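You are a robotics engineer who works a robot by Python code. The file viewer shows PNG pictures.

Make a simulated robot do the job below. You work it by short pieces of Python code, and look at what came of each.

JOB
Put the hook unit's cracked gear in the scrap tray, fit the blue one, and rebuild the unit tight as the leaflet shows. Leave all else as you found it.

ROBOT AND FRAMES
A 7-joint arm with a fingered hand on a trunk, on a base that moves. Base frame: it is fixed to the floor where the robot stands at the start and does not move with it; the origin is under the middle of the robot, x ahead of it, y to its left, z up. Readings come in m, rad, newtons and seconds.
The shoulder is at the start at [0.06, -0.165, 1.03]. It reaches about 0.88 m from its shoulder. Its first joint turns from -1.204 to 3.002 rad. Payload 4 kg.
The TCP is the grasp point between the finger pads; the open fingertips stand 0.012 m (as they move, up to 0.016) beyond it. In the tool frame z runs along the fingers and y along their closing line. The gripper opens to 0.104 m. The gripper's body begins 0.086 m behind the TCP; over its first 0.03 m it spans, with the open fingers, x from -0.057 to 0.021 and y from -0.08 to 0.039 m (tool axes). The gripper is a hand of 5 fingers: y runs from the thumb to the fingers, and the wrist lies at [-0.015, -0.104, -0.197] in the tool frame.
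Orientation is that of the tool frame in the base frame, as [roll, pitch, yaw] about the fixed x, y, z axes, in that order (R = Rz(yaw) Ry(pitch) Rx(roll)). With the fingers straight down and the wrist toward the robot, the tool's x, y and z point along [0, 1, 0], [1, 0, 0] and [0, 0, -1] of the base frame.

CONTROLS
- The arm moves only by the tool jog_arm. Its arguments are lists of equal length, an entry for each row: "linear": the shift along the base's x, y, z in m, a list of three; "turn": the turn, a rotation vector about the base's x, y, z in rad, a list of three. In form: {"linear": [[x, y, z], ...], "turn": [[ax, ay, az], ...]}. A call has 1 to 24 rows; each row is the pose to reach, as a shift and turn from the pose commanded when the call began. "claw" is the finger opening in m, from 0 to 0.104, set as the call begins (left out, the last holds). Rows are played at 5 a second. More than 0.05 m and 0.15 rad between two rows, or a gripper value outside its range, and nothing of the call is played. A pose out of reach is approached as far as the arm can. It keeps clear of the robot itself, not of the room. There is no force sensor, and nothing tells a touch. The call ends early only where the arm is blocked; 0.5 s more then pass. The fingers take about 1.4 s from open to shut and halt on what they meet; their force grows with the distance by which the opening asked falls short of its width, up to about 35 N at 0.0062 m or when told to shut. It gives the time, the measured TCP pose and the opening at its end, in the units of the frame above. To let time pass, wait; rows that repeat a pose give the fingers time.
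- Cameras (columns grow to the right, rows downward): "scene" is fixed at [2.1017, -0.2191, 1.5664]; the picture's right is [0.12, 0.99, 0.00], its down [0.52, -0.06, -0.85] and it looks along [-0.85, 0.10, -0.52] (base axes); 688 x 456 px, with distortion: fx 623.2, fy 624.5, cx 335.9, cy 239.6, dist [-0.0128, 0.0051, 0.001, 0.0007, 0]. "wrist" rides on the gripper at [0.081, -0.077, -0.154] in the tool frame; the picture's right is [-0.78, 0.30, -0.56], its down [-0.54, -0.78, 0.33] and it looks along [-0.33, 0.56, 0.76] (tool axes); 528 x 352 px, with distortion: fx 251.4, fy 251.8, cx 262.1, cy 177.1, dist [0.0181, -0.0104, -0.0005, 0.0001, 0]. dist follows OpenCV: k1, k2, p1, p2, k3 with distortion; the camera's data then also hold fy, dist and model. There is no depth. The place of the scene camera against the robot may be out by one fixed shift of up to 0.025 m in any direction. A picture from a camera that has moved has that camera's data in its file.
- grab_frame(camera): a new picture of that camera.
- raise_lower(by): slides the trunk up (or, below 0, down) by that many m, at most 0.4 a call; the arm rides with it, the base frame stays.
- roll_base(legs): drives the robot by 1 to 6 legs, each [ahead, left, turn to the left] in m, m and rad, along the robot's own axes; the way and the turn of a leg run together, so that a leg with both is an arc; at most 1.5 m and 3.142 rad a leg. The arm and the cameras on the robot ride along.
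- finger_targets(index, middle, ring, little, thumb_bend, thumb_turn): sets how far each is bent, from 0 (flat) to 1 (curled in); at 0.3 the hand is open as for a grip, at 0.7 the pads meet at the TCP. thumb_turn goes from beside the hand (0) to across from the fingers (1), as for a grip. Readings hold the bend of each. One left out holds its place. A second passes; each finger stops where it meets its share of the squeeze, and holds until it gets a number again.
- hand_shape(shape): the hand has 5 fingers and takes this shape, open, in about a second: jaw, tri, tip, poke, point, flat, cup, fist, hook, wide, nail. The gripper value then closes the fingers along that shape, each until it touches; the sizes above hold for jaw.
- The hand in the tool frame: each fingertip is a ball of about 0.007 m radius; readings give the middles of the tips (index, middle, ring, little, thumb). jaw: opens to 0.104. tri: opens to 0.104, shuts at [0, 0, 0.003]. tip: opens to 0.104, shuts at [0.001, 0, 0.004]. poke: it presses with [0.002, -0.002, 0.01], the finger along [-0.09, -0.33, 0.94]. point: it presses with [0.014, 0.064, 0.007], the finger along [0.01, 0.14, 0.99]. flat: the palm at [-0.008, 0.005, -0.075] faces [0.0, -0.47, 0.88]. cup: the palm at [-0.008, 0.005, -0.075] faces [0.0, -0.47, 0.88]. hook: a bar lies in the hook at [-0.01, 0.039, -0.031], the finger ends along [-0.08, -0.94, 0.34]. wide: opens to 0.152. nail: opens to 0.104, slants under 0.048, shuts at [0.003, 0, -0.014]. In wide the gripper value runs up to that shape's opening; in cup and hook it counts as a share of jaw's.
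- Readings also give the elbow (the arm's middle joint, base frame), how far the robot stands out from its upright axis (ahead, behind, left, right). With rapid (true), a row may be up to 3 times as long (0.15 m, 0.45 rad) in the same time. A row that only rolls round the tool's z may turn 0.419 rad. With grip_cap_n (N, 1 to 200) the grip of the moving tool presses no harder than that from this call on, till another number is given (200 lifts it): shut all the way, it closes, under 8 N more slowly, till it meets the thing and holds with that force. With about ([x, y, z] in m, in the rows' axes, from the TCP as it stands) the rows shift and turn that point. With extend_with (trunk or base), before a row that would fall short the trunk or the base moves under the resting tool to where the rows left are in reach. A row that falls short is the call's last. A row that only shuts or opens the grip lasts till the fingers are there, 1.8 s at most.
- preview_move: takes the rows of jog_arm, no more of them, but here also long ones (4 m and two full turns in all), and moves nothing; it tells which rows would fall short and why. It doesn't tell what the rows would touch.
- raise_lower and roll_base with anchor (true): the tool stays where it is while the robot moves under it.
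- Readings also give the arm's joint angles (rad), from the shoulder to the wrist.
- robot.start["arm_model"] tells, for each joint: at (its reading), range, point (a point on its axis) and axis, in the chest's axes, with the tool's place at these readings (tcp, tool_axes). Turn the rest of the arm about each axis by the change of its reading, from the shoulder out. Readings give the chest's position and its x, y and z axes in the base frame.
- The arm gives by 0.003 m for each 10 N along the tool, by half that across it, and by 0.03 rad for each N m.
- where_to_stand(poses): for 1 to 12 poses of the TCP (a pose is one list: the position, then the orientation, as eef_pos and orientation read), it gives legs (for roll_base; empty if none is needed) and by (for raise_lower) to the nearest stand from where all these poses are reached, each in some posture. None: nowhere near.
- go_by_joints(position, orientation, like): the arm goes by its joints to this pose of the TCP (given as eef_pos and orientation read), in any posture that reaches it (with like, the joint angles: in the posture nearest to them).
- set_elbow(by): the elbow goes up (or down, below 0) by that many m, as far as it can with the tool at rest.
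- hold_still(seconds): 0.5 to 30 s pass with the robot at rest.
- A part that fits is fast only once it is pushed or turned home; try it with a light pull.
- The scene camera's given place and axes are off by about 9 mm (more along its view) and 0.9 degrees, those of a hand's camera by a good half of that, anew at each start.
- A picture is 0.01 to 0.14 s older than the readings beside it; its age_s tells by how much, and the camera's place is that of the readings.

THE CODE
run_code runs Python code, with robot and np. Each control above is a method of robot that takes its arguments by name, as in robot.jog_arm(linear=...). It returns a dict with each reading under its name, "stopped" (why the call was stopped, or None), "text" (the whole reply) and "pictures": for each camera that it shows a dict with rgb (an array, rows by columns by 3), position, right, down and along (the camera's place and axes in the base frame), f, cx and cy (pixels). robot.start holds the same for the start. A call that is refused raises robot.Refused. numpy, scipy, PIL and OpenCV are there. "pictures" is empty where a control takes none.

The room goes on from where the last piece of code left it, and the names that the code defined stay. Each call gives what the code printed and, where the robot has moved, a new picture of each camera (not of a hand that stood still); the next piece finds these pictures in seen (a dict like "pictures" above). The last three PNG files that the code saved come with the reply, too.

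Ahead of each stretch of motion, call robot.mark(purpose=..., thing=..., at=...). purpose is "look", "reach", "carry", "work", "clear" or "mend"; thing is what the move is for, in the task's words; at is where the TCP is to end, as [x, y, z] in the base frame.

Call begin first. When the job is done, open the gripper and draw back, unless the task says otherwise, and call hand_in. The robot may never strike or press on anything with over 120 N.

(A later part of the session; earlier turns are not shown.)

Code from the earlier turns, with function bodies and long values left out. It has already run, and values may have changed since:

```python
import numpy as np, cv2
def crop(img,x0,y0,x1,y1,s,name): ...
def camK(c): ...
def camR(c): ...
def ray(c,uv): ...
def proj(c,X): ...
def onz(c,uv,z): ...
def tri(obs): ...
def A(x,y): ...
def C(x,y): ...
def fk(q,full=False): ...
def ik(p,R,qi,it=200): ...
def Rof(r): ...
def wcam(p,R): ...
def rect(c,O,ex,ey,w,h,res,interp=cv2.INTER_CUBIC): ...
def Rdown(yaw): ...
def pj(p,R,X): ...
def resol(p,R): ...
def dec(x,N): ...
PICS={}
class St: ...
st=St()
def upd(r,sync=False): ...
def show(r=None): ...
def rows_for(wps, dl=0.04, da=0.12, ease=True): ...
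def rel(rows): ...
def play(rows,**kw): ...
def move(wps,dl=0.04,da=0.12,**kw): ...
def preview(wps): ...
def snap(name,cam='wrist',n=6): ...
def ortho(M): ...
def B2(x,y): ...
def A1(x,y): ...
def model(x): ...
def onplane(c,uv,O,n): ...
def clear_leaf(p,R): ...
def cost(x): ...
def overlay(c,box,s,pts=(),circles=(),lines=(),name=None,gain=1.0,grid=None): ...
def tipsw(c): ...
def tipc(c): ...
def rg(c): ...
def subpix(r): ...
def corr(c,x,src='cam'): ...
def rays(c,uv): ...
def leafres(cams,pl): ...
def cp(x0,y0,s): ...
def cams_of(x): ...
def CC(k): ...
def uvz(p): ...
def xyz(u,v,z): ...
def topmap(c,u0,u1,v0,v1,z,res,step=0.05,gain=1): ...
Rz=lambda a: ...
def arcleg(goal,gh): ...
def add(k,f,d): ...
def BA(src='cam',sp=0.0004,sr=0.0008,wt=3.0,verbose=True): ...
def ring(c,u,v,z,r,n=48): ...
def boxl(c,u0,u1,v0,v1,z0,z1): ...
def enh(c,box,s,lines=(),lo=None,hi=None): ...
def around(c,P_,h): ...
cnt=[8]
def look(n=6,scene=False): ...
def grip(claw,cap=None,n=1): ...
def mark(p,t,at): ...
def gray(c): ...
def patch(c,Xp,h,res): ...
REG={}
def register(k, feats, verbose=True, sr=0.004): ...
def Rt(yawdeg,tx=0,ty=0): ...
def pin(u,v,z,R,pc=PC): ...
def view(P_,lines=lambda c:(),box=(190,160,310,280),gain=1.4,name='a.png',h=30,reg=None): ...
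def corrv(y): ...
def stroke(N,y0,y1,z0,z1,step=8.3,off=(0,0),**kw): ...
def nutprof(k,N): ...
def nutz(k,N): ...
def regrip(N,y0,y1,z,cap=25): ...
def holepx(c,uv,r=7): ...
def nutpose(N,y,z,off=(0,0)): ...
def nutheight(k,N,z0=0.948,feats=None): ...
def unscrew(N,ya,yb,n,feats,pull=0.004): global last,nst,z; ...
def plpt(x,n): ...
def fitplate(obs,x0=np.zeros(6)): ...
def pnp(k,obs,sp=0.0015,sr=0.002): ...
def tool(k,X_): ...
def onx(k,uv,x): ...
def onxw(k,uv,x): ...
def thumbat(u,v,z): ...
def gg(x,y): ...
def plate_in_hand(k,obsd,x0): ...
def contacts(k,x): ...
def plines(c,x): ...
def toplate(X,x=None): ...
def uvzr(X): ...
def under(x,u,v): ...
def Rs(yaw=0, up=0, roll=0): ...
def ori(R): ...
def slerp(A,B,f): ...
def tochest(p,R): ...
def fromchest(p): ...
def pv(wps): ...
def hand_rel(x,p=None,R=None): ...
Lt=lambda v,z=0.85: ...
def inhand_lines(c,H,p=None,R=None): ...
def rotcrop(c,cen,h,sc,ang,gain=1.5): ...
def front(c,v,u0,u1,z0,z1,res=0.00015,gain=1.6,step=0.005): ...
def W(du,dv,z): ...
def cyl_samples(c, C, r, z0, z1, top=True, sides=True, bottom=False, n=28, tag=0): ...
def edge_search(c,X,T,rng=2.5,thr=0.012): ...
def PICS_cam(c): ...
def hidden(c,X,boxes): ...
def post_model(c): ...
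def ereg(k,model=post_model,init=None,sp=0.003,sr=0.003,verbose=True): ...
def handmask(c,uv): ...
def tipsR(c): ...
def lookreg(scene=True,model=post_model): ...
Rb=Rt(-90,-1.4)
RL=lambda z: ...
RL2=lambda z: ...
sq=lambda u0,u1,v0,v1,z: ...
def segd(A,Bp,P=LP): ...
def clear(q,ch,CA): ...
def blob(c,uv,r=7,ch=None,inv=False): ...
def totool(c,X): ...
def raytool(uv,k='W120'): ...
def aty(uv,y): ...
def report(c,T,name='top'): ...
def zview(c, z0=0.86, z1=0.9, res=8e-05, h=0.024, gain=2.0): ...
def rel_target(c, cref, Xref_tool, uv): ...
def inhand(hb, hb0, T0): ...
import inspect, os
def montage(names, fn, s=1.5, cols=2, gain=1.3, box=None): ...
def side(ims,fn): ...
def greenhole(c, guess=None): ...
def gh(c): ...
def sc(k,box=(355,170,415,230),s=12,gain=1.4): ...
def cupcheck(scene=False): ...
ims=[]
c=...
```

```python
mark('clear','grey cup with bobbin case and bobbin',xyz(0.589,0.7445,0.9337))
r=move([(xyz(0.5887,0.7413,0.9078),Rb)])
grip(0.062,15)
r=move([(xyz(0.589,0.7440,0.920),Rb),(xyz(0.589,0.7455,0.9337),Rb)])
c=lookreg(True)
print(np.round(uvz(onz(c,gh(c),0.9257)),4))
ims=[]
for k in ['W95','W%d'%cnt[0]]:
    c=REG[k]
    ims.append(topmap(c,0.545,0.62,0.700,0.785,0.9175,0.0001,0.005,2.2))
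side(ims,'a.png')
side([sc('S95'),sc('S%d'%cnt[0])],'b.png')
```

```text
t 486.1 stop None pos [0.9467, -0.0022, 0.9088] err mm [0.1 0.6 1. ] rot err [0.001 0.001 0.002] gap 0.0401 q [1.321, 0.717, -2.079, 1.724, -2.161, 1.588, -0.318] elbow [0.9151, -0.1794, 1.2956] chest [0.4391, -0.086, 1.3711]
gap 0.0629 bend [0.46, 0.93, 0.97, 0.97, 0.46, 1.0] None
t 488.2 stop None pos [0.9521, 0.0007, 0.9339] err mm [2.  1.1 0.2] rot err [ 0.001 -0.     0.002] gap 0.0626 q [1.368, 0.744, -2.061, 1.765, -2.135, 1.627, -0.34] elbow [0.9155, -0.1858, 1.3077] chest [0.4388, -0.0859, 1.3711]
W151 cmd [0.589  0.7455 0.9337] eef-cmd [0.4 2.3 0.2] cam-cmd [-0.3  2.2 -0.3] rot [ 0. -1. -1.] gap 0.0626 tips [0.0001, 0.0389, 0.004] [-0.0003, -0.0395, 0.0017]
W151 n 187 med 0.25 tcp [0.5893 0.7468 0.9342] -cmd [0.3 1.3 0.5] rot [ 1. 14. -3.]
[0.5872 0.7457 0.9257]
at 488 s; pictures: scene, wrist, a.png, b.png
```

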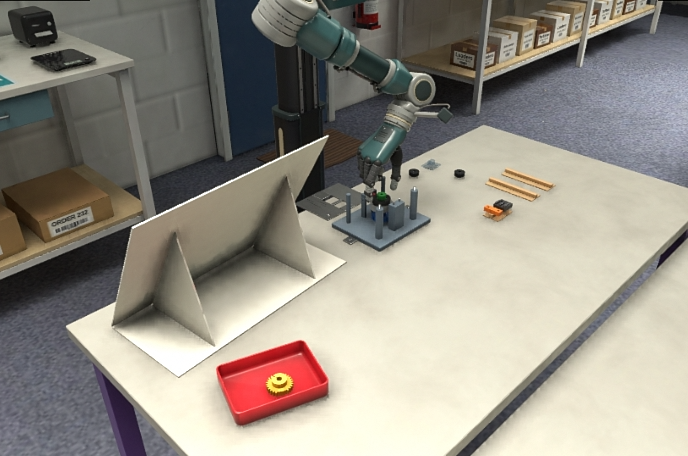

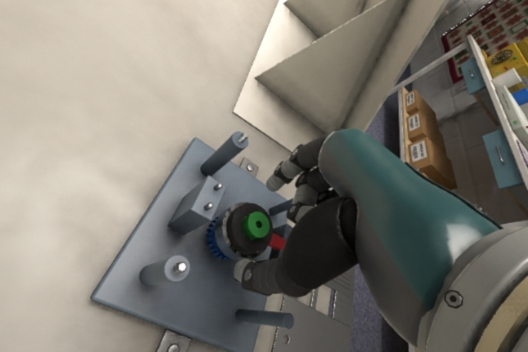

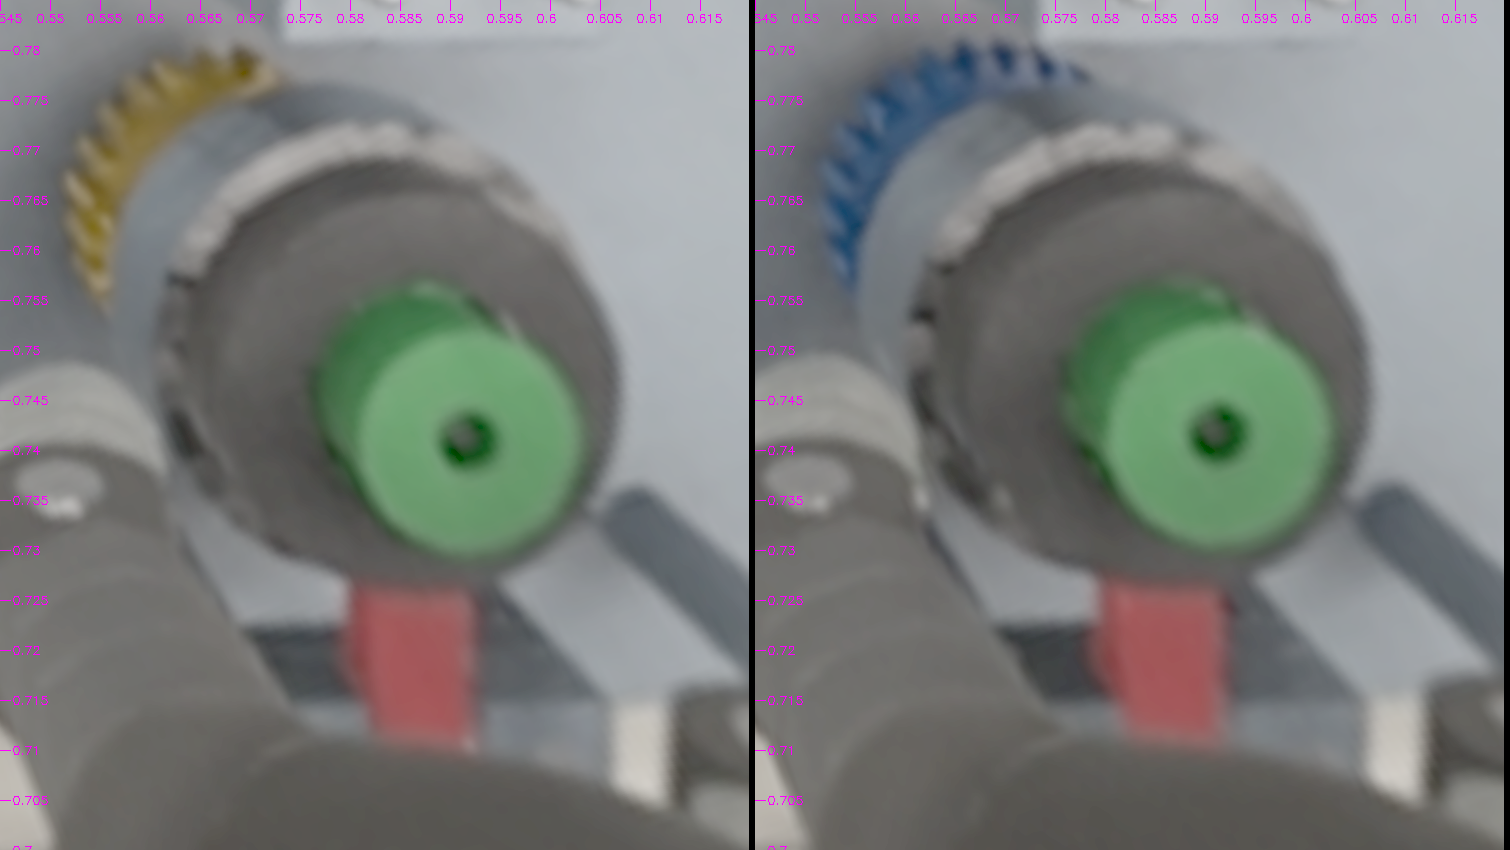

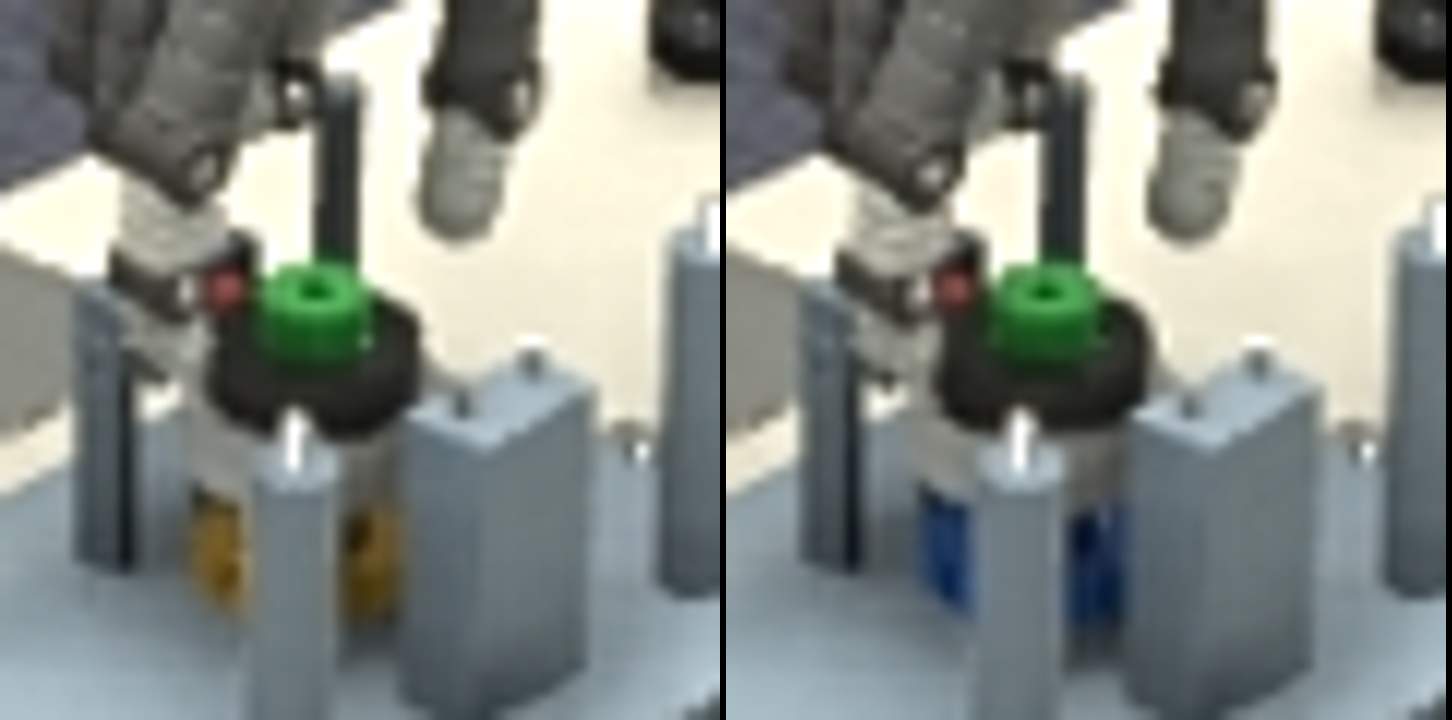

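```python
montage(['W89','W90','W91','W92','W93','W94'],'a.png',3.2,cols=3,box=(170,130,350,310),gain=1.4)
for k in ['W89','W90','W91','W92','W93','W94']:
    c=REG.get(k) or CC(k)
    print(k, np.round(uvz(c['cmd'][0]),4), c['gap'], np.round(uvz(c['tcpc']),4), np.round(uvz(c['tcpr']),4) if 'tcpr' in c else None)
ims=[topmap(CC(k),0.325,0.41,0.88,0.94,0.871,0.00012,0.01,1.3) for k in ['W100','W141','W143']]
side(ims,'b.png')
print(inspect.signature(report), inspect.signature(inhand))
```

```text
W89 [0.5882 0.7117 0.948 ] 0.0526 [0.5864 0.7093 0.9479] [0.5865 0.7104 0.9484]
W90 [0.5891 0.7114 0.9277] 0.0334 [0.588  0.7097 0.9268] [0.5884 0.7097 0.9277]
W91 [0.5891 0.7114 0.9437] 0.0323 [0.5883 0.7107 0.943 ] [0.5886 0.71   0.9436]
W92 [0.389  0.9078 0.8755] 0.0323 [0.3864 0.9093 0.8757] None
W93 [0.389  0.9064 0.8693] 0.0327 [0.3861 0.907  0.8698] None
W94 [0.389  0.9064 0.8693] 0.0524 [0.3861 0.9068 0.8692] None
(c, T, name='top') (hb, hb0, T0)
at 488 s; pictures: a.png
```

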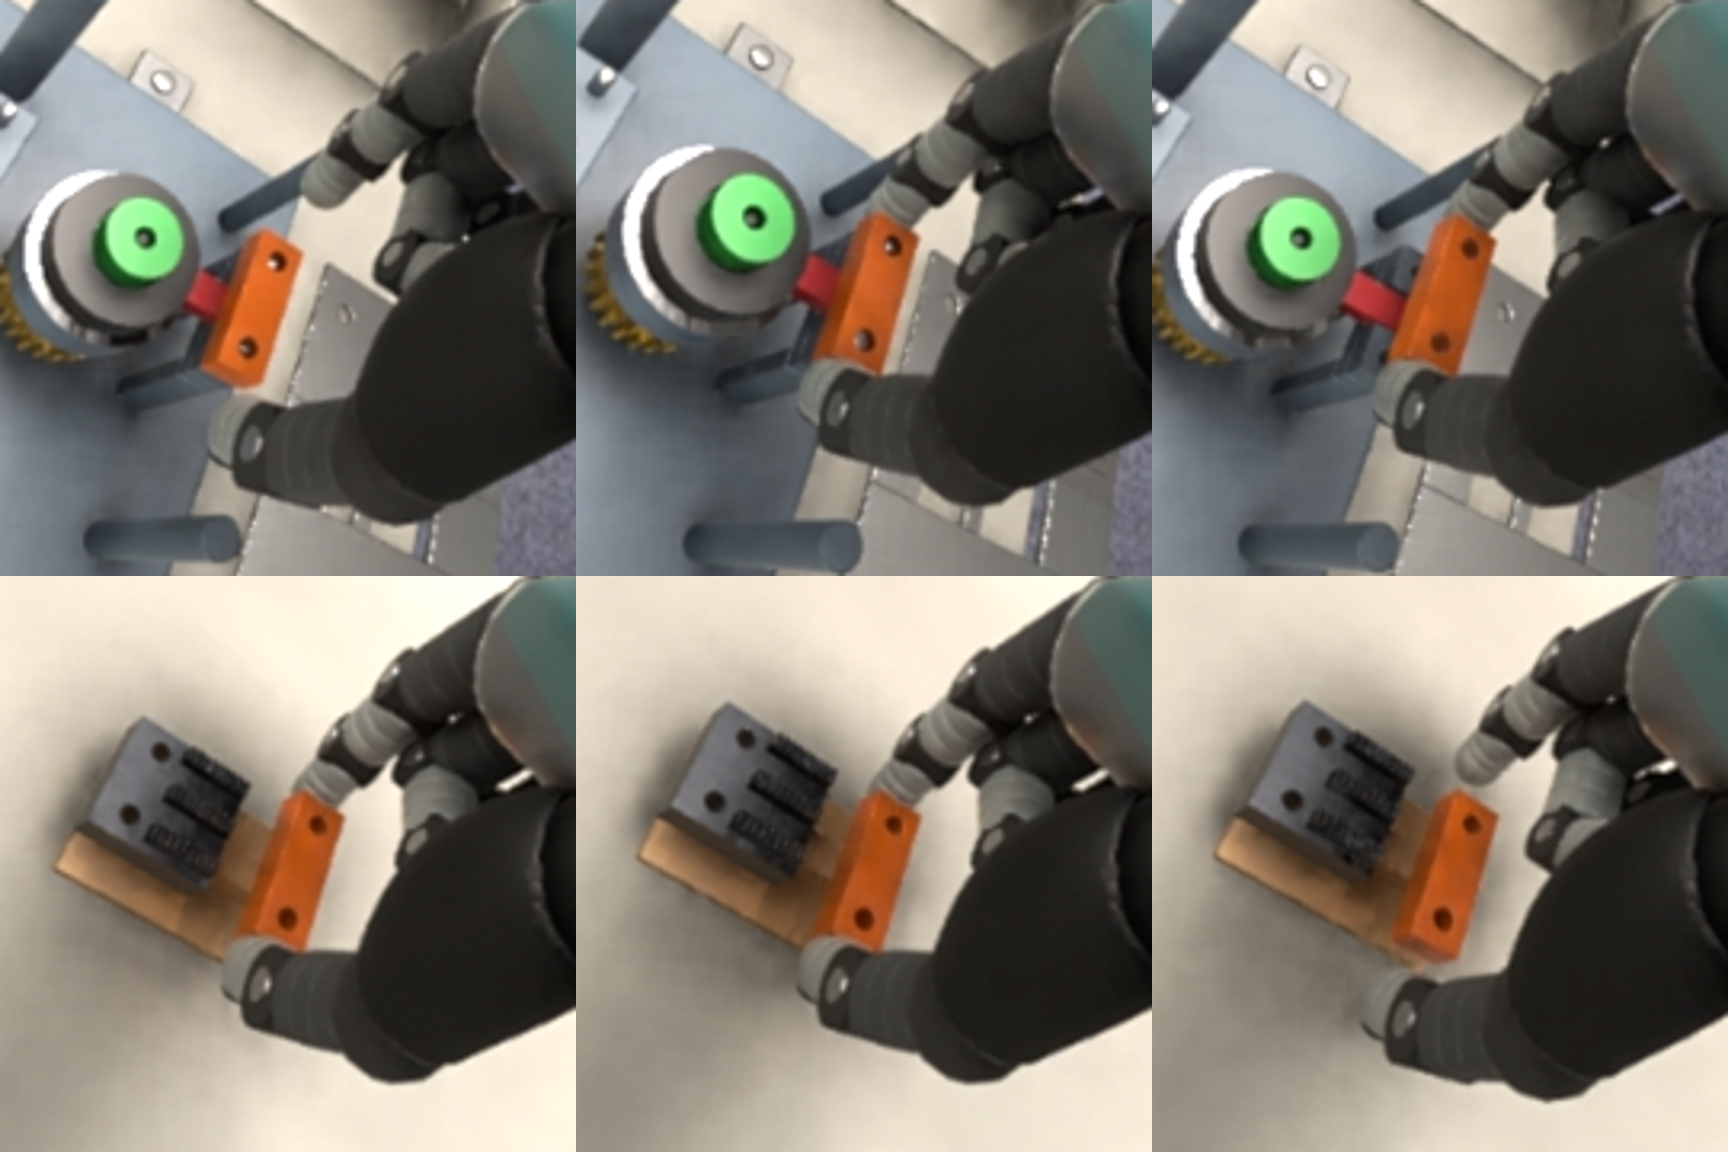

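```python
def holes(c, guesses, r=4.5, ch=0):
    out=[]
    for g in guesses:
        uv=np.array(blob(c,g,r=r,ch=ch)[0]); uv=np.array(blob(c,uv,r=r,ch=ch)[0]); out.append(uv)
    return out
def G(x,y,col,row,s=3.2,box=(170,130),w=576): return (box[0]+(x-col*w)/s-0.5, box[1]+(y-row*w)/s-0.5)
gs_={'W89':[G(277,260,0,0),G(247,348,0,0)],'W90':[G(892,245,1,0),G(863,340,1,0)],'W91':[G(1470,247,2,0),G(1440,342,2,0)],
 'W92':[G(317,823,0,1),G(287,918,0,1)],'W93':[G(893,823,1,1),G(863,918,1,1)],'W94':[G(1471,823,2,1),G(1442,917,2,1)]}
zt={'W89':0.929,'W90':0.929,'W91':0.9449,'W92':0.8770,'W93':0.8710,'W94':0.8707}
HB={}
for k,g in gs_.items():
    c=REG.get(k) or CC(k)
    hs_=holes(c,g); HB[k]=hs_
    X=[onz(c,h_,zt[k]) for h_ in hs_]
    T=[totool(c,x)*1000 for x in X]
    d=uvz(X[0])-uvz(X[1])
    print(k,np.round(hs_,2).tolist(), [np.round(uvz(x),4).tolist() for x in X],'mid tool',np.round((T[0]+T[1])/2,1),'len',round(np.linalg.norm(d)*1000,1),'ang tool',round(np.degrees(np.arctan2(T[0][0]-T[1][0],T[0][1]-T[1][1])),1))
ims=[topmap(CC(k),0.325,0.41,0.88,0.94,0.871,0.00015,0.01,1.3) for k in ['W100','W141','W143']]
side(ims,'c.png')
```

```text
W89 [[256.82, 211.01], [247.38, 238.31]] [[0.6003, 0.7093, 0.929], [0.574, 0.7093, 0.929]] mid tool [-1.1 -0.1 19.4] len 26.3 ang tool -0.1
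W90 [[269.2, 206.16], [260.59, 236.15]] [[0.5998, 0.7096, 0.929], [0.5734, 0.7088, 0.929]] mid tool [-0.5 -1.8 -1.4] len 26.4 ang tool 1.7
W91 [[269.07, 207.24], [259.76, 236.84]] [[0.599, 0.7097, 0.9449], [0.5727, 0.7096, 0.9449]] mid tool [-0.3 -2.7 -1.4] len 26.3 ang tool 0.1
W92 [[268.87, 207.21], [259.3, 236.52]] [[0.3864, 0.9196, 0.877], [0.3864, 0.8935, 0.877]] mid tool [ 0.  -2.7 -1.4] len 26.1 ang tool -0.4
W93 [[268.81, 207.1], [259.47, 236.65]] [[0.3862, 0.9174, 0.871], [0.3863, 0.8912, 0.871]] mid tool [-0.1 -2.6 -1.3] len 26.2 ang tool 0.1
W94 [[269.47, 207.19], [260.31, 236.68]] [[0.3866, 0.9174, 0.8707], [0.3868, 0.8913, 0.8707]] mid tool [-0.6 -2.4 -1.5] len 26.2 ang tool 0.3
at 488 s; pictures: c.png
```

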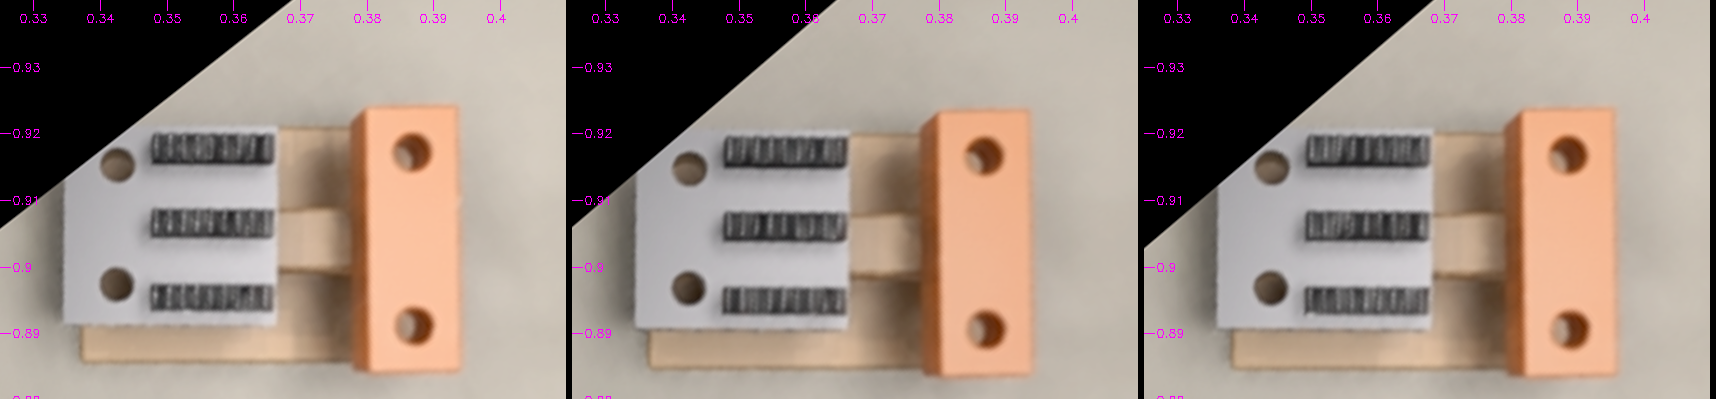

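```python
R0=Rt(0,-1.4)
P=xyz(0.3885,0.9056,0.886)
wps=[(xyz(0.587,0.747,0.962),Rb),(xyz(0.56,0.765,0.975),Rt(-80,-1.4)),(xyz(0.48,0.83,0.968),Rt(-42,-1.4)),(xyz(0.41,0.89,0.935),Rt(-8,-1.4)),(xyz(0.3885,0.9056,0.905),R0),(P,R0)]
print(pv(wps))
mark('reach','orange bar',xyz(0.3885,0.9056,0.8693))
r=move(wps,dl=0.04,da=0.14,claw=0.052)
c=look()
def findholes(c,X2,r=4.5,ch=0):
    return holes(c,[proj(c,x) for x in X2],r=r,ch=ch)
def barmeas(c,X2,z,r=4.5,ch=0):
    hs_=findholes(c,X2,r,ch)
    X=[onz(c,h_,z) for h_ in hs_]; T=[totool(c,x)*1000 for x in X]
    d=uvz(X[0])-uvz(X[1])
    print(np.round(hs_,2).tolist(), [np.round(uvz(x),4).tolist() for x in X],'mid tool',np.round((T[0]+T[1])/2,1),'len',round(np.linalg.norm(d)*1000,1),'ang tool',round(np.degrees(np.arctan2(T[0][0]-T[1][0],T[0][1]-T[1][1])),1))
    return X,T,hs_
XB=[xyz(0.3866,0.9172,0.8707),xyz(0.3868,0.891,0.8707)]
barmeas(c,XB,0.8707)
```

```text
every row is in reach
t 491.4 stop None pos [0.9525, 0.2559, 0.8884] err mm [ 1.  -0.2  2.4] rot err [0.    0.006 0.002] gap 0.0512 q [1.379, 0.372, -2.21, 1.365, -2.576, 0.738, -1.368] elbow [0.8954, -0.0629, 1.2967] chest [0.4376, -0.0833, 1.3713]
W152 cmd [0.3885 0.9056 0.886 ] eef-cmd [0.8 0.6 2.4] cam-cmd [0.3 0.3 2.4] rot [-3.  0.  3.] gap 0.0512 tips [0.0002, 0.0331, 0.0038] [0.0, -0.0336, 0.0029]
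Traceback (most recent call last):
  File "code188", line 11, in barmeas
    hs_=findholes(c,X2,r,ch)
  File "code188", line 9, in findholes
    return holes(c,[proj(c,x) for x in X2],r=r,ch=ch)
  File "code187", line 4, in holes
    uv=np.array(blob(c,g,r=r,ch=ch)[0]); uv=np.array(blob(c,uv,r=r,ch=ch)[0]); out.append(uv)
                ~~~~^^^^^^^^^^^^^^^
  File "code150", line 4, in blob
    x,y=uv
    ^^^
ValueError: not enough values to unpack (expected 2, got 1)
at 491 s; pictures: scene, wrist
```

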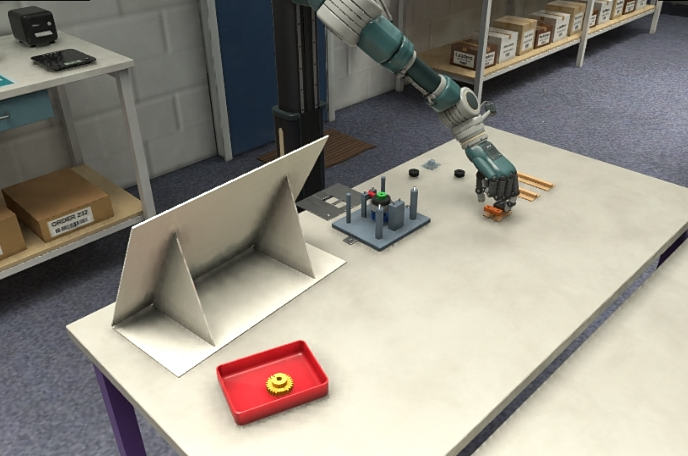

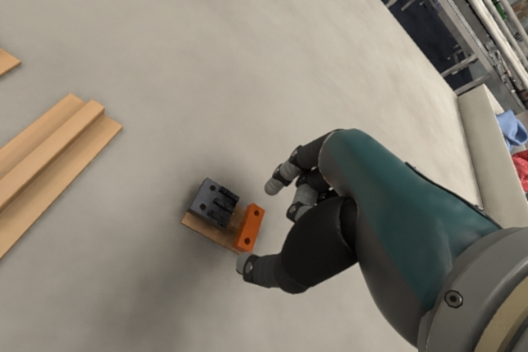

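```python
def findholes(c,X2,r=4.5,ch=0):
    return holes(c,[np.ravel(proj(c,x))[:2] for x in X2],r=r,ch=ch)
X,T,hs_=barmeas(c,XB,0.8707)
# height from the hole spacing
for z in [0.869,0.8707,0.872]:
    print(z, np.linalg.norm(onz(c,hs_[0],z)-onz(c,hs_[1],z)))
```

```text
[[256.16, 212.57], [246.75, 240.59]] [[0.3889, 0.9167, 0.8707], [0.3893, 0.8905, 0.8707]] mid tool [-0.3 -2.7 17.6] len 26.2 ang tool 0.8
0.869 0.0264392347214383
0.8707 0.02618557838524493
0.872 0.0259916058928619
at 491 s; pictures: none, as the robot has not moved
```

```python
P=xyz(0.3887,0.9050,0.8685)
r=move([(xyz(0.3887,0.9050,0.876),R0),(P,R0)])
c=look()
XB=X
X,T,hs_=barmeas(c,XB,0.8707)
```

```text
t 492.0 stop None pos [0.9516, 0.2552, 0.8695] err mm [ 0.4 -0.4  1. ] rot err [0.001 0.005 0.001] gap 0.0512 q [1.337, 0.36, -2.206, 1.319, -2.608, 0.719, -1.354] elbow [0.8898, -0.0592, 1.2847] chest [0.4388, -0.0834, 1.3714]
W153 cmd [0.3887 0.905  0.8685] eef-cmd [0.6 0.1 1. ] cam-cmd [0.6 0.8 0.8] rot [-2.  4.  2.] gap 0.0512 tips [0.0002, 0.0331, 0.0038] [0.0, -0.0336, 0.0029]
[[267.88, 205.92], [258.72, 235.55]] [[0.3881, 0.9165, 0.8707], [0.3885, 0.8904, 0.8707]] mid tool [ 1.  -2.3 -1.5] len 26.1 ang tool 0.8
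at 492 s; pictures: scene, wrist
```

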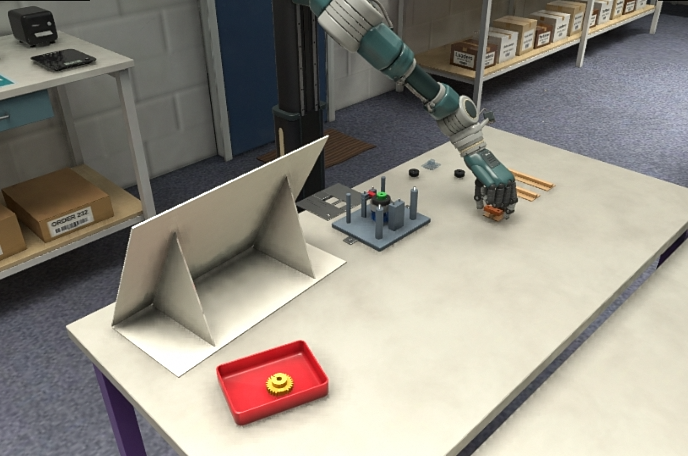

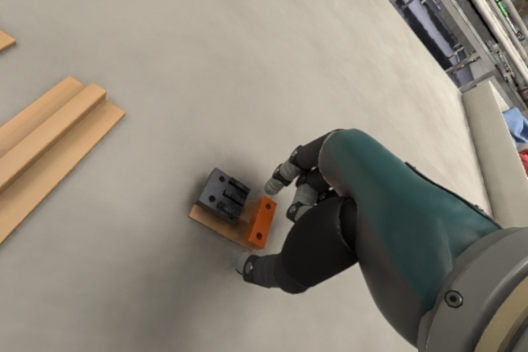

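```python
grip(0,15)
c=look()
X,T,hs_=barmeas(c,X,0.8707)
ok=0.030<st.r['finger_gap']<0.036
Tm=(T[0]+T[1])/2
if ok:
    tu,tv=0.5868-Tm[1]/1000, 0.7094-Tm[0]/1000
    print(tu,tv)
    P=xyz(tu,tv+0.0008,0.9437)
    wps=[(xyz(0.3887,0.9050,0.885),R0),(xyz(0.395,0.898,0.925),R0),(xyz(0.44,0.85,0.965),Rt(-25,-1.4)),(xyz(0.51,0.78,0.975),Rt(-60,-1.4)),(xyz(0.575,0.722,0.972),Rt(-88,-1.4)),(xyz(tu,tv+0.0008,0.958),Rb),(P,Rb)]
    print(pv(wps))
    mark('carry','orange bar',xyz(tu,tv,0.9277))
    r=move(wps,dl=0.035,da=0.13)
    c=lookreg(False)
    def heldmeas(c,Tref,zt,r=4.5,ch=0):
        # Tref: hole positions in tool frame (mm); zt: tool z of the top face (mm)
        p=c.get('tcpr',c['tcpc']); R=c.get('Rr',c['R'])
        X2=[p+R@(t/1000) for t in Tref]
        return barmeas(c,X2,p[2]-zt/1000,r,ch)
    TB=T
    X,T,hs_=heldmeas(c,TB,-1.4)
```

```text
gap 0.036 bend [0.57, 0.97, 0.98, 0.99, 0.56, 1.0] None
W154 cmd [0.3887 0.905  0.8685] eef-cmd [ 0.9 -0.   1.3] cam-cmd [1.  0.7 0.9] rot [-2.  4.  1.] gap 0.036 tips [0.0001, 0.023, 0.0031] [-0.0001, -0.0253, 0.0029]
[[268.85, 205.03], [259.12, 234.3]] [[0.3891, 0.9178, 0.8707], [0.3889, 0.8914, 0.8707]] mid tool [ 0.6 -1.1 -1.3] len 26.4 ang tool -0.5
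at 493 s; pictures: scene, wrist
```

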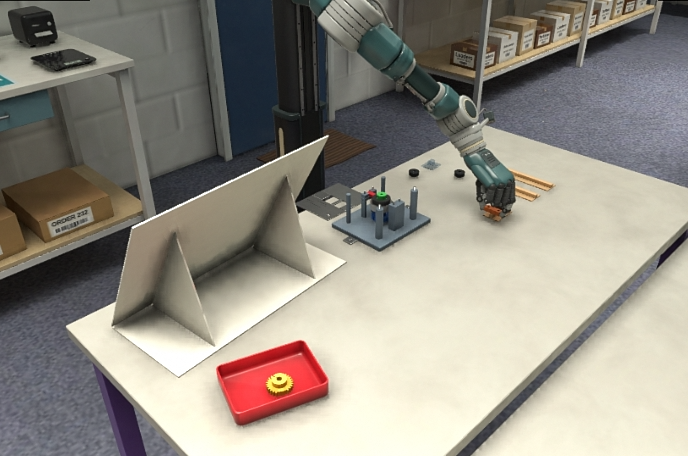

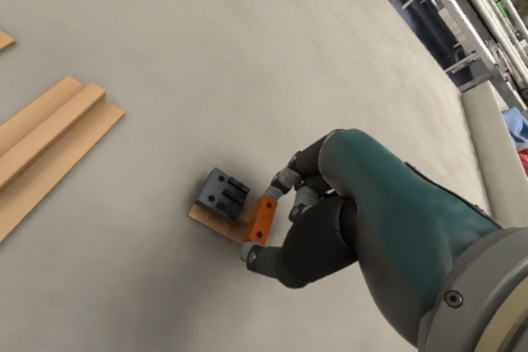

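```python
print(PICS['W90']['tips'][[0,4]], PICS['W91']['tips'][[0,4]])
def heldmeas(c,Tref,zt,r=4.5,ch=0):
    p=c.get('tcpr',c['tcpc']); R=c.get('Rr',c['R'])
    X2=[p+R@(t/1000) for t in Tref]
    return barmeas(c,X2,p[2]-zt/1000,r,ch)
TB=T
mark('carry','orange bar',xyz(0.588,0.709,0.9277))
r=move([(xyz(0.3887,0.9050,0.876),R0),(xyz(0.3887,0.9050,0.888),R0)])
c=look()
X,T,hs_=heldmeas(c,TB,-1.3)
Tm=(T[0]+T[1])/2
if np.linalg.norm(Tm-(TB[0]+TB[1])/2)<2.5 and r['finger_gap']>0.03:
    TB=T
    tu,tv=0.5868-Tm[1]/1000, 0.7094-Tm[0]/1000
    print(tu,tv)
    P=xyz(tu+0.0005,tv+0.0005,0.9437)
    wps=[(xyz(0.395,0.898,0.925),R0),(xyz(0.44,0.85,0.965),Rt(-25,-1.4)),(xyz(0.51,0.78,0.975),Rt(-60,-1.4)),(xyz(0.575,0.722,0.972),Rt(-88,-1.4)),(xyz(tu+0.0005,tv+0.0005,0.958),Rb),(P,Rb)]
    print(pv(wps))
    r=move(wps,dl=0.035,da=0.13)
    c=lookreg(False)
    X,T,hs_=heldmeas(c,TB,-1.3)
```

```text
Traceback (most recent call last):
  File "code192", line 1, in <module>
    print(PICS['W90']['tips'][[0,4]], PICS['W91']['tips'][[0,4]])
          ~~~~~~~~~~~~~~~~~~~^^^^^^^
TypeError: list indices must be integers or slices, not list
at 493 s; pictures: none, as the robot has not moved
```

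```python
def heldmeas(c,Tref,zt,r=4.5,ch=0):
    p=c.get('tcpr',c['tcpc']); R=c.get('Rr',c['R'])
    X2=[p+R@(t/1000) for t in Tref]
    return barmeas(c,X2,p[2]-zt/1000,r,ch)
TB=T
mark('carry','orange bar',xyz(0.588,0.709,0.9277))
r=move([(xyz(0.3887,0.9050,0.876),R0),(xyz(0.3887,0.9050,0.888),R0)])
c=look()
X,T,hs_=heldmeas(c,TB,-1.3)
Tm=(T[0]+T[1])/2
if np.linalg.norm(Tm-(TB[0]+TB[1])/2)<2.5 and r['finger_gap']>0.03:
    TB=T
    tu,tv=0.5868-Tm[1]/1000, 0.7094-Tm[0]/1000
    print(tu,tv)
    P=xyz(tu+0.0005,tv+0.0005,0.9437)
    wps=[(xyz(0.395,0.898,0.925),R0),(xyz(0.44,0.85,0.965),Rt(-25,-1.4)),(xyz(0.51,0.78,0.975),Rt(-60,-1.4)),(xyz(0.575,0.722,0.972),Rt(-88,-1.4)),(xyz(tu+0.0005,tv+0.0005,0.958),Rb),(P,Rb)]
    print(pv(wps))
    r=move(wps,dl=0.035,da=0.13)
    c=lookreg(False)
    X,T,hs_=heldmeas(c,TB,-1.3)
```

```text
t 494.2 stop None pos [0.9528, 0.255, 0.8897] err mm [ 1.6 -0.6  1.7] rot err [0.001 0.005 0.001] gap 0.0353 q [1.389, 0.375, -2.22, 1.377, -2.578, 0.738, -1.356] elbow [0.8964, -0.06, 1.3014] chest [0.4379, -0.0832, 1.37]
W155 cmd [0.3887 0.905  0.888 ] eef-cmd [1.5 0.9 1.7] cam-cmd [2.3 1.2 1.7] rot [-3.  2.  2.] gap 0.0353 tips [-0.0009, 0.0232, 0.0027] [-0.0001, -0.0253, 0.0029]
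[[268.69, 205.14], [258.78, 234.43]] [[0.3903, 0.9181, 0.891], [0.39, 0.8917, 0.891]] mid tool [ 0.8 -1.3 -1.3] len 26.4 ang tool -0.7
0.5880838327994365 0.7085724187592798
every row is in reach
t 497.5 stop None pos [0.9226, -0.023, 0.944] err mm [ 1.4 -0.3  0.3] rot err [-0.003  0.002 -0.002] gap 0.035 q [1.368, 0.806, -2.07, 1.911, -2.155, 1.677, -0.264] elbow [0.915, -0.204, 1.3123] chest [0.4381, -0.0838, 1.3705]
W156 cmd [0.5886 0.7091 0.9437] eef-cmd [1.1 0.9 0.3] cam-cmd [ 1.2 -0.7  0.2] rot [-5.  0. -2.] gap 0.035 tips [-0.0009, 0.0232, 0.0027] [-0.0009, -0.0241, 0.0034]
W156 n 189 med 0.21 tcp [0.5896 0.7088 0.9436] -cmd [ 1.  -0.3 -0.1] rot [-6.  0. -1.]
[[269.13, 205.5], [259.99, 235.04]] [[0.6014, 0.709, 0.9449], [0.5751, 0.7087, 0.9449]] mid tool [ 0.  -1.3 -1.3] len 26.3 ang tool 0.6
at 498 s; pictures: scene, wrist
```

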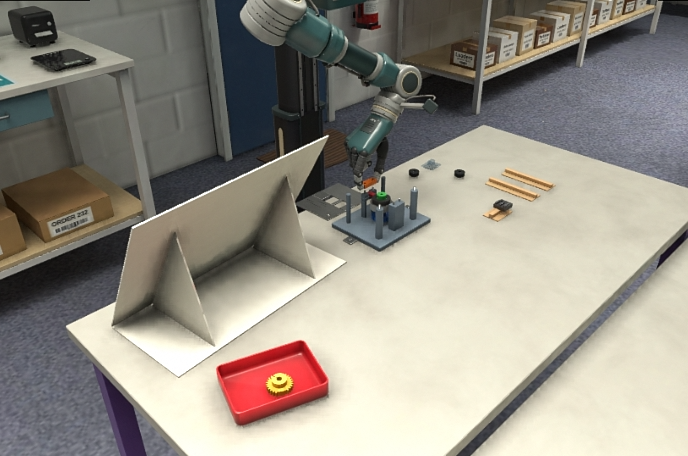

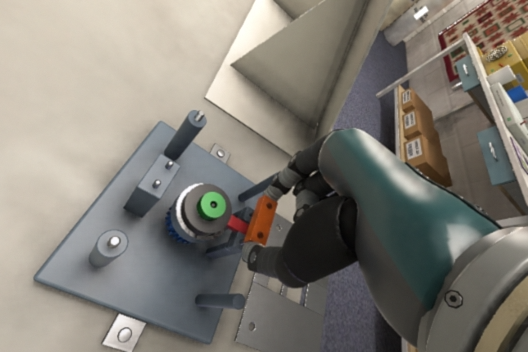

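```python
TB=T
r=move([(xyz(0.5870,0.7098,0.940),Rb),(xyz(0.5870,0.7098,0.9360),Rb)])
c=lookreg(False)
X,T,hs_=heldmeas(c,TB,-1.3)
montage(['W90','W91','W156','W%d'%cnt[0]],'a.png',8,box=(205,185,300,270),gain=1.7)
```

```text
t 498.1 stop None pos [0.9215, -0.0211, 0.9354] err mm [ 0.7 -0.1 -0.6] rot err [-0.003  0.002 -0.002] gap 0.035 q [1.354, 0.791, -2.072, 1.89, -2.162, 1.667, -0.26] elbow [0.9159, -0.1994, 1.3076] chest [0.4381, -0.0838, 1.3705]
W157 cmd [0.587  0.7098 0.936 ] eef-cmd [ 0.5  0.4 -0.6] cam-cmd [ 0.2 -0.1 -0.2] rot [-4.  0. -3.] gap 0.035 tips [-0.0009, 0.0232, 0.0027] [-0.0009, -0.0241, 0.0034]
W157 n 175 med 0.24 tcp [0.5879 0.7103 0.9362] -cmd [0.9 0.5 0.2] rot [-5.  9. -1.]
[[269.08, 205.46], [259.99, 235.04]] [[0.5997, 0.7106, 0.9375], [0.5735, 0.7101, 0.9375]] mid tool [ 0.  -1.3 -1.3] len 26.2 ang tool 1.0
at 498 s; pictures: scene, wrist, a.png
```

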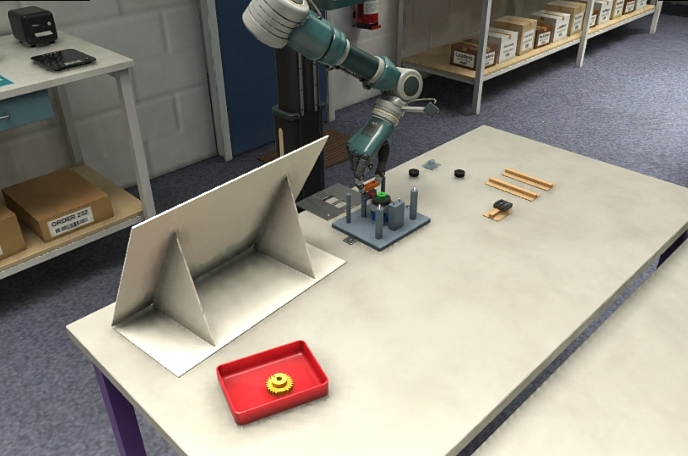

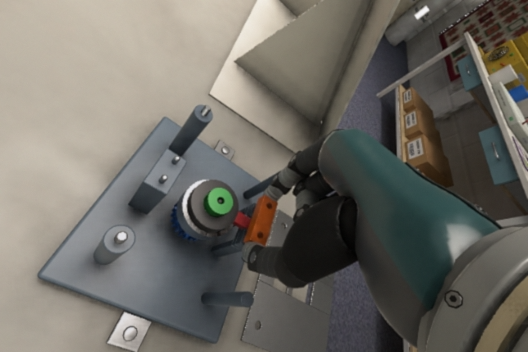

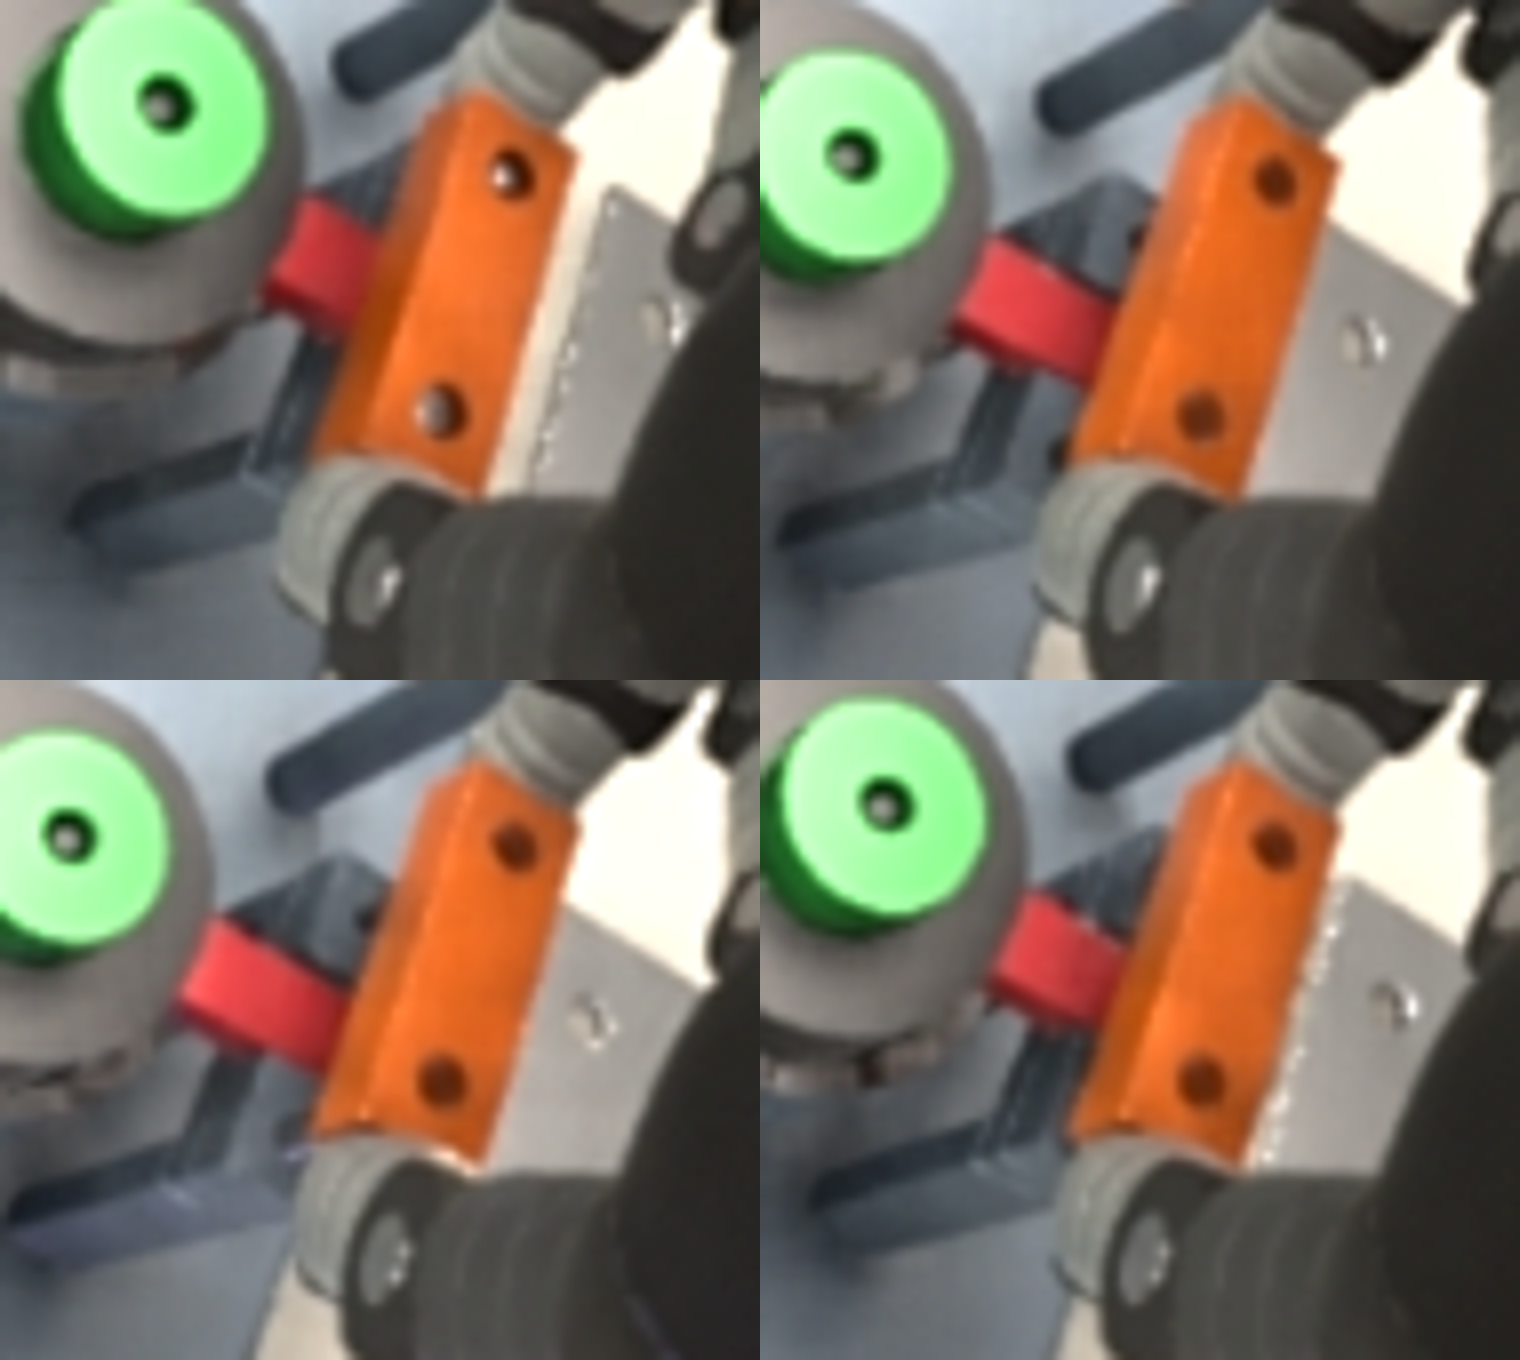

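```python
TB=T; h0=hs_
r=move([(xyz(0.5869,0.7095,0.9335),Rb),(xyz(0.5869,0.7095,0.9310),Rb)])
c=lookreg(False)
X,T,hs_=heldmeas(c,TB,-1.3)
d=np.abs(np.array(hs_)-np.array(h0)).max(); print('shift px',d)
if d<1.0:
    mark('work','orange bar',xyz(0.5869,0.7095,0.9260))
    r=move([(xyz(0.5869,0.7095,0.9285),Rb),(xyz(0.5869,0.7095,0.9260),Rb)])
    c=lookreg(False)
    X,T,hs_=heldmeas(c,TB,-1.3)
montage(['W90','W%d'%cnt[0]],'a.png',8,box=(205,185,300,270),gain=1.7)
```

```text
t 498.7 stop None pos [0.921, -0.0205, 0.9311] err mm [0.5 0.6 0.1] rot err [-0.003  0.002 -0.002] gap 0.035 q [1.342, 0.785, -2.075, 1.88, -2.169, 1.658, -0.257] elbow [0.9147, -0.1997, 1.3017] chest [0.4381, -0.0842, 1.3705]
W158 cmd [0.5869 0.7095 0.931 ] eef-cmd [-0.2  0.7  0.1] cam-cmd [ 1.  -0.9 -0.4] rot [-4.  2. -0.] gap 0.035 tips [-0.0009, 0.0232, 0.0027] [-0.0009, -0.0241, 0.0034]
W158 n 181 med 0.24 tcp [0.5875 0.7092 0.9305] -cmd [ 0.6 -0.3 -0.5] rot [-5. -0.  0.]
[[269.11, 205.3], [260.02, 234.7]] [[0.5995, 0.7095, 0.9318], [0.5733, 0.7092, 0.9318]] mid tool [ 0.1 -1.1 -1.3] len 26.2 ang tool 0.6
shift px 0.33492925541625596
t 499.3 stop None pos [0.9212, -0.0215, 0.9266] err mm [ 0.7 -0.4  0.6] rot err [-0.003  0.002 -0.002] gap 0.0352 q [1.333, 0.778, -2.075, 1.869, -2.173, 1.651, -0.257] elbow [0.9149, -0.1972, 1.3009] chest [0.4364, -0.0843, 1.3714]
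W159 cmd [0.5869 0.7095 0.926 ] eef-cmd [0.7 0.3 0.6] cam-cmd [ 0.2  1.3 -0.7] rot [-3. -0. -2.] gap 0.0352 tips [-0.0009, 0.0232, 0.0027] [-0.0017, -0.0236, 0.003]
W159 n 177 med 0.23 tcp [0.5873 0.7093 0.9266] -cmd [ 0.4 -0.2  0.6] rot [-4.  0.  0.]
[[270.51, 205.01], [261.72, 234.7]] [[0.6002, 0.7084, 0.9279], [0.5738, 0.7079, 0.9279]] mid tool [-1.2 -0.2 -1.3] len 26.5 ang tool 1.1
at 499 s; pictures: scene, wrist, a.png
```

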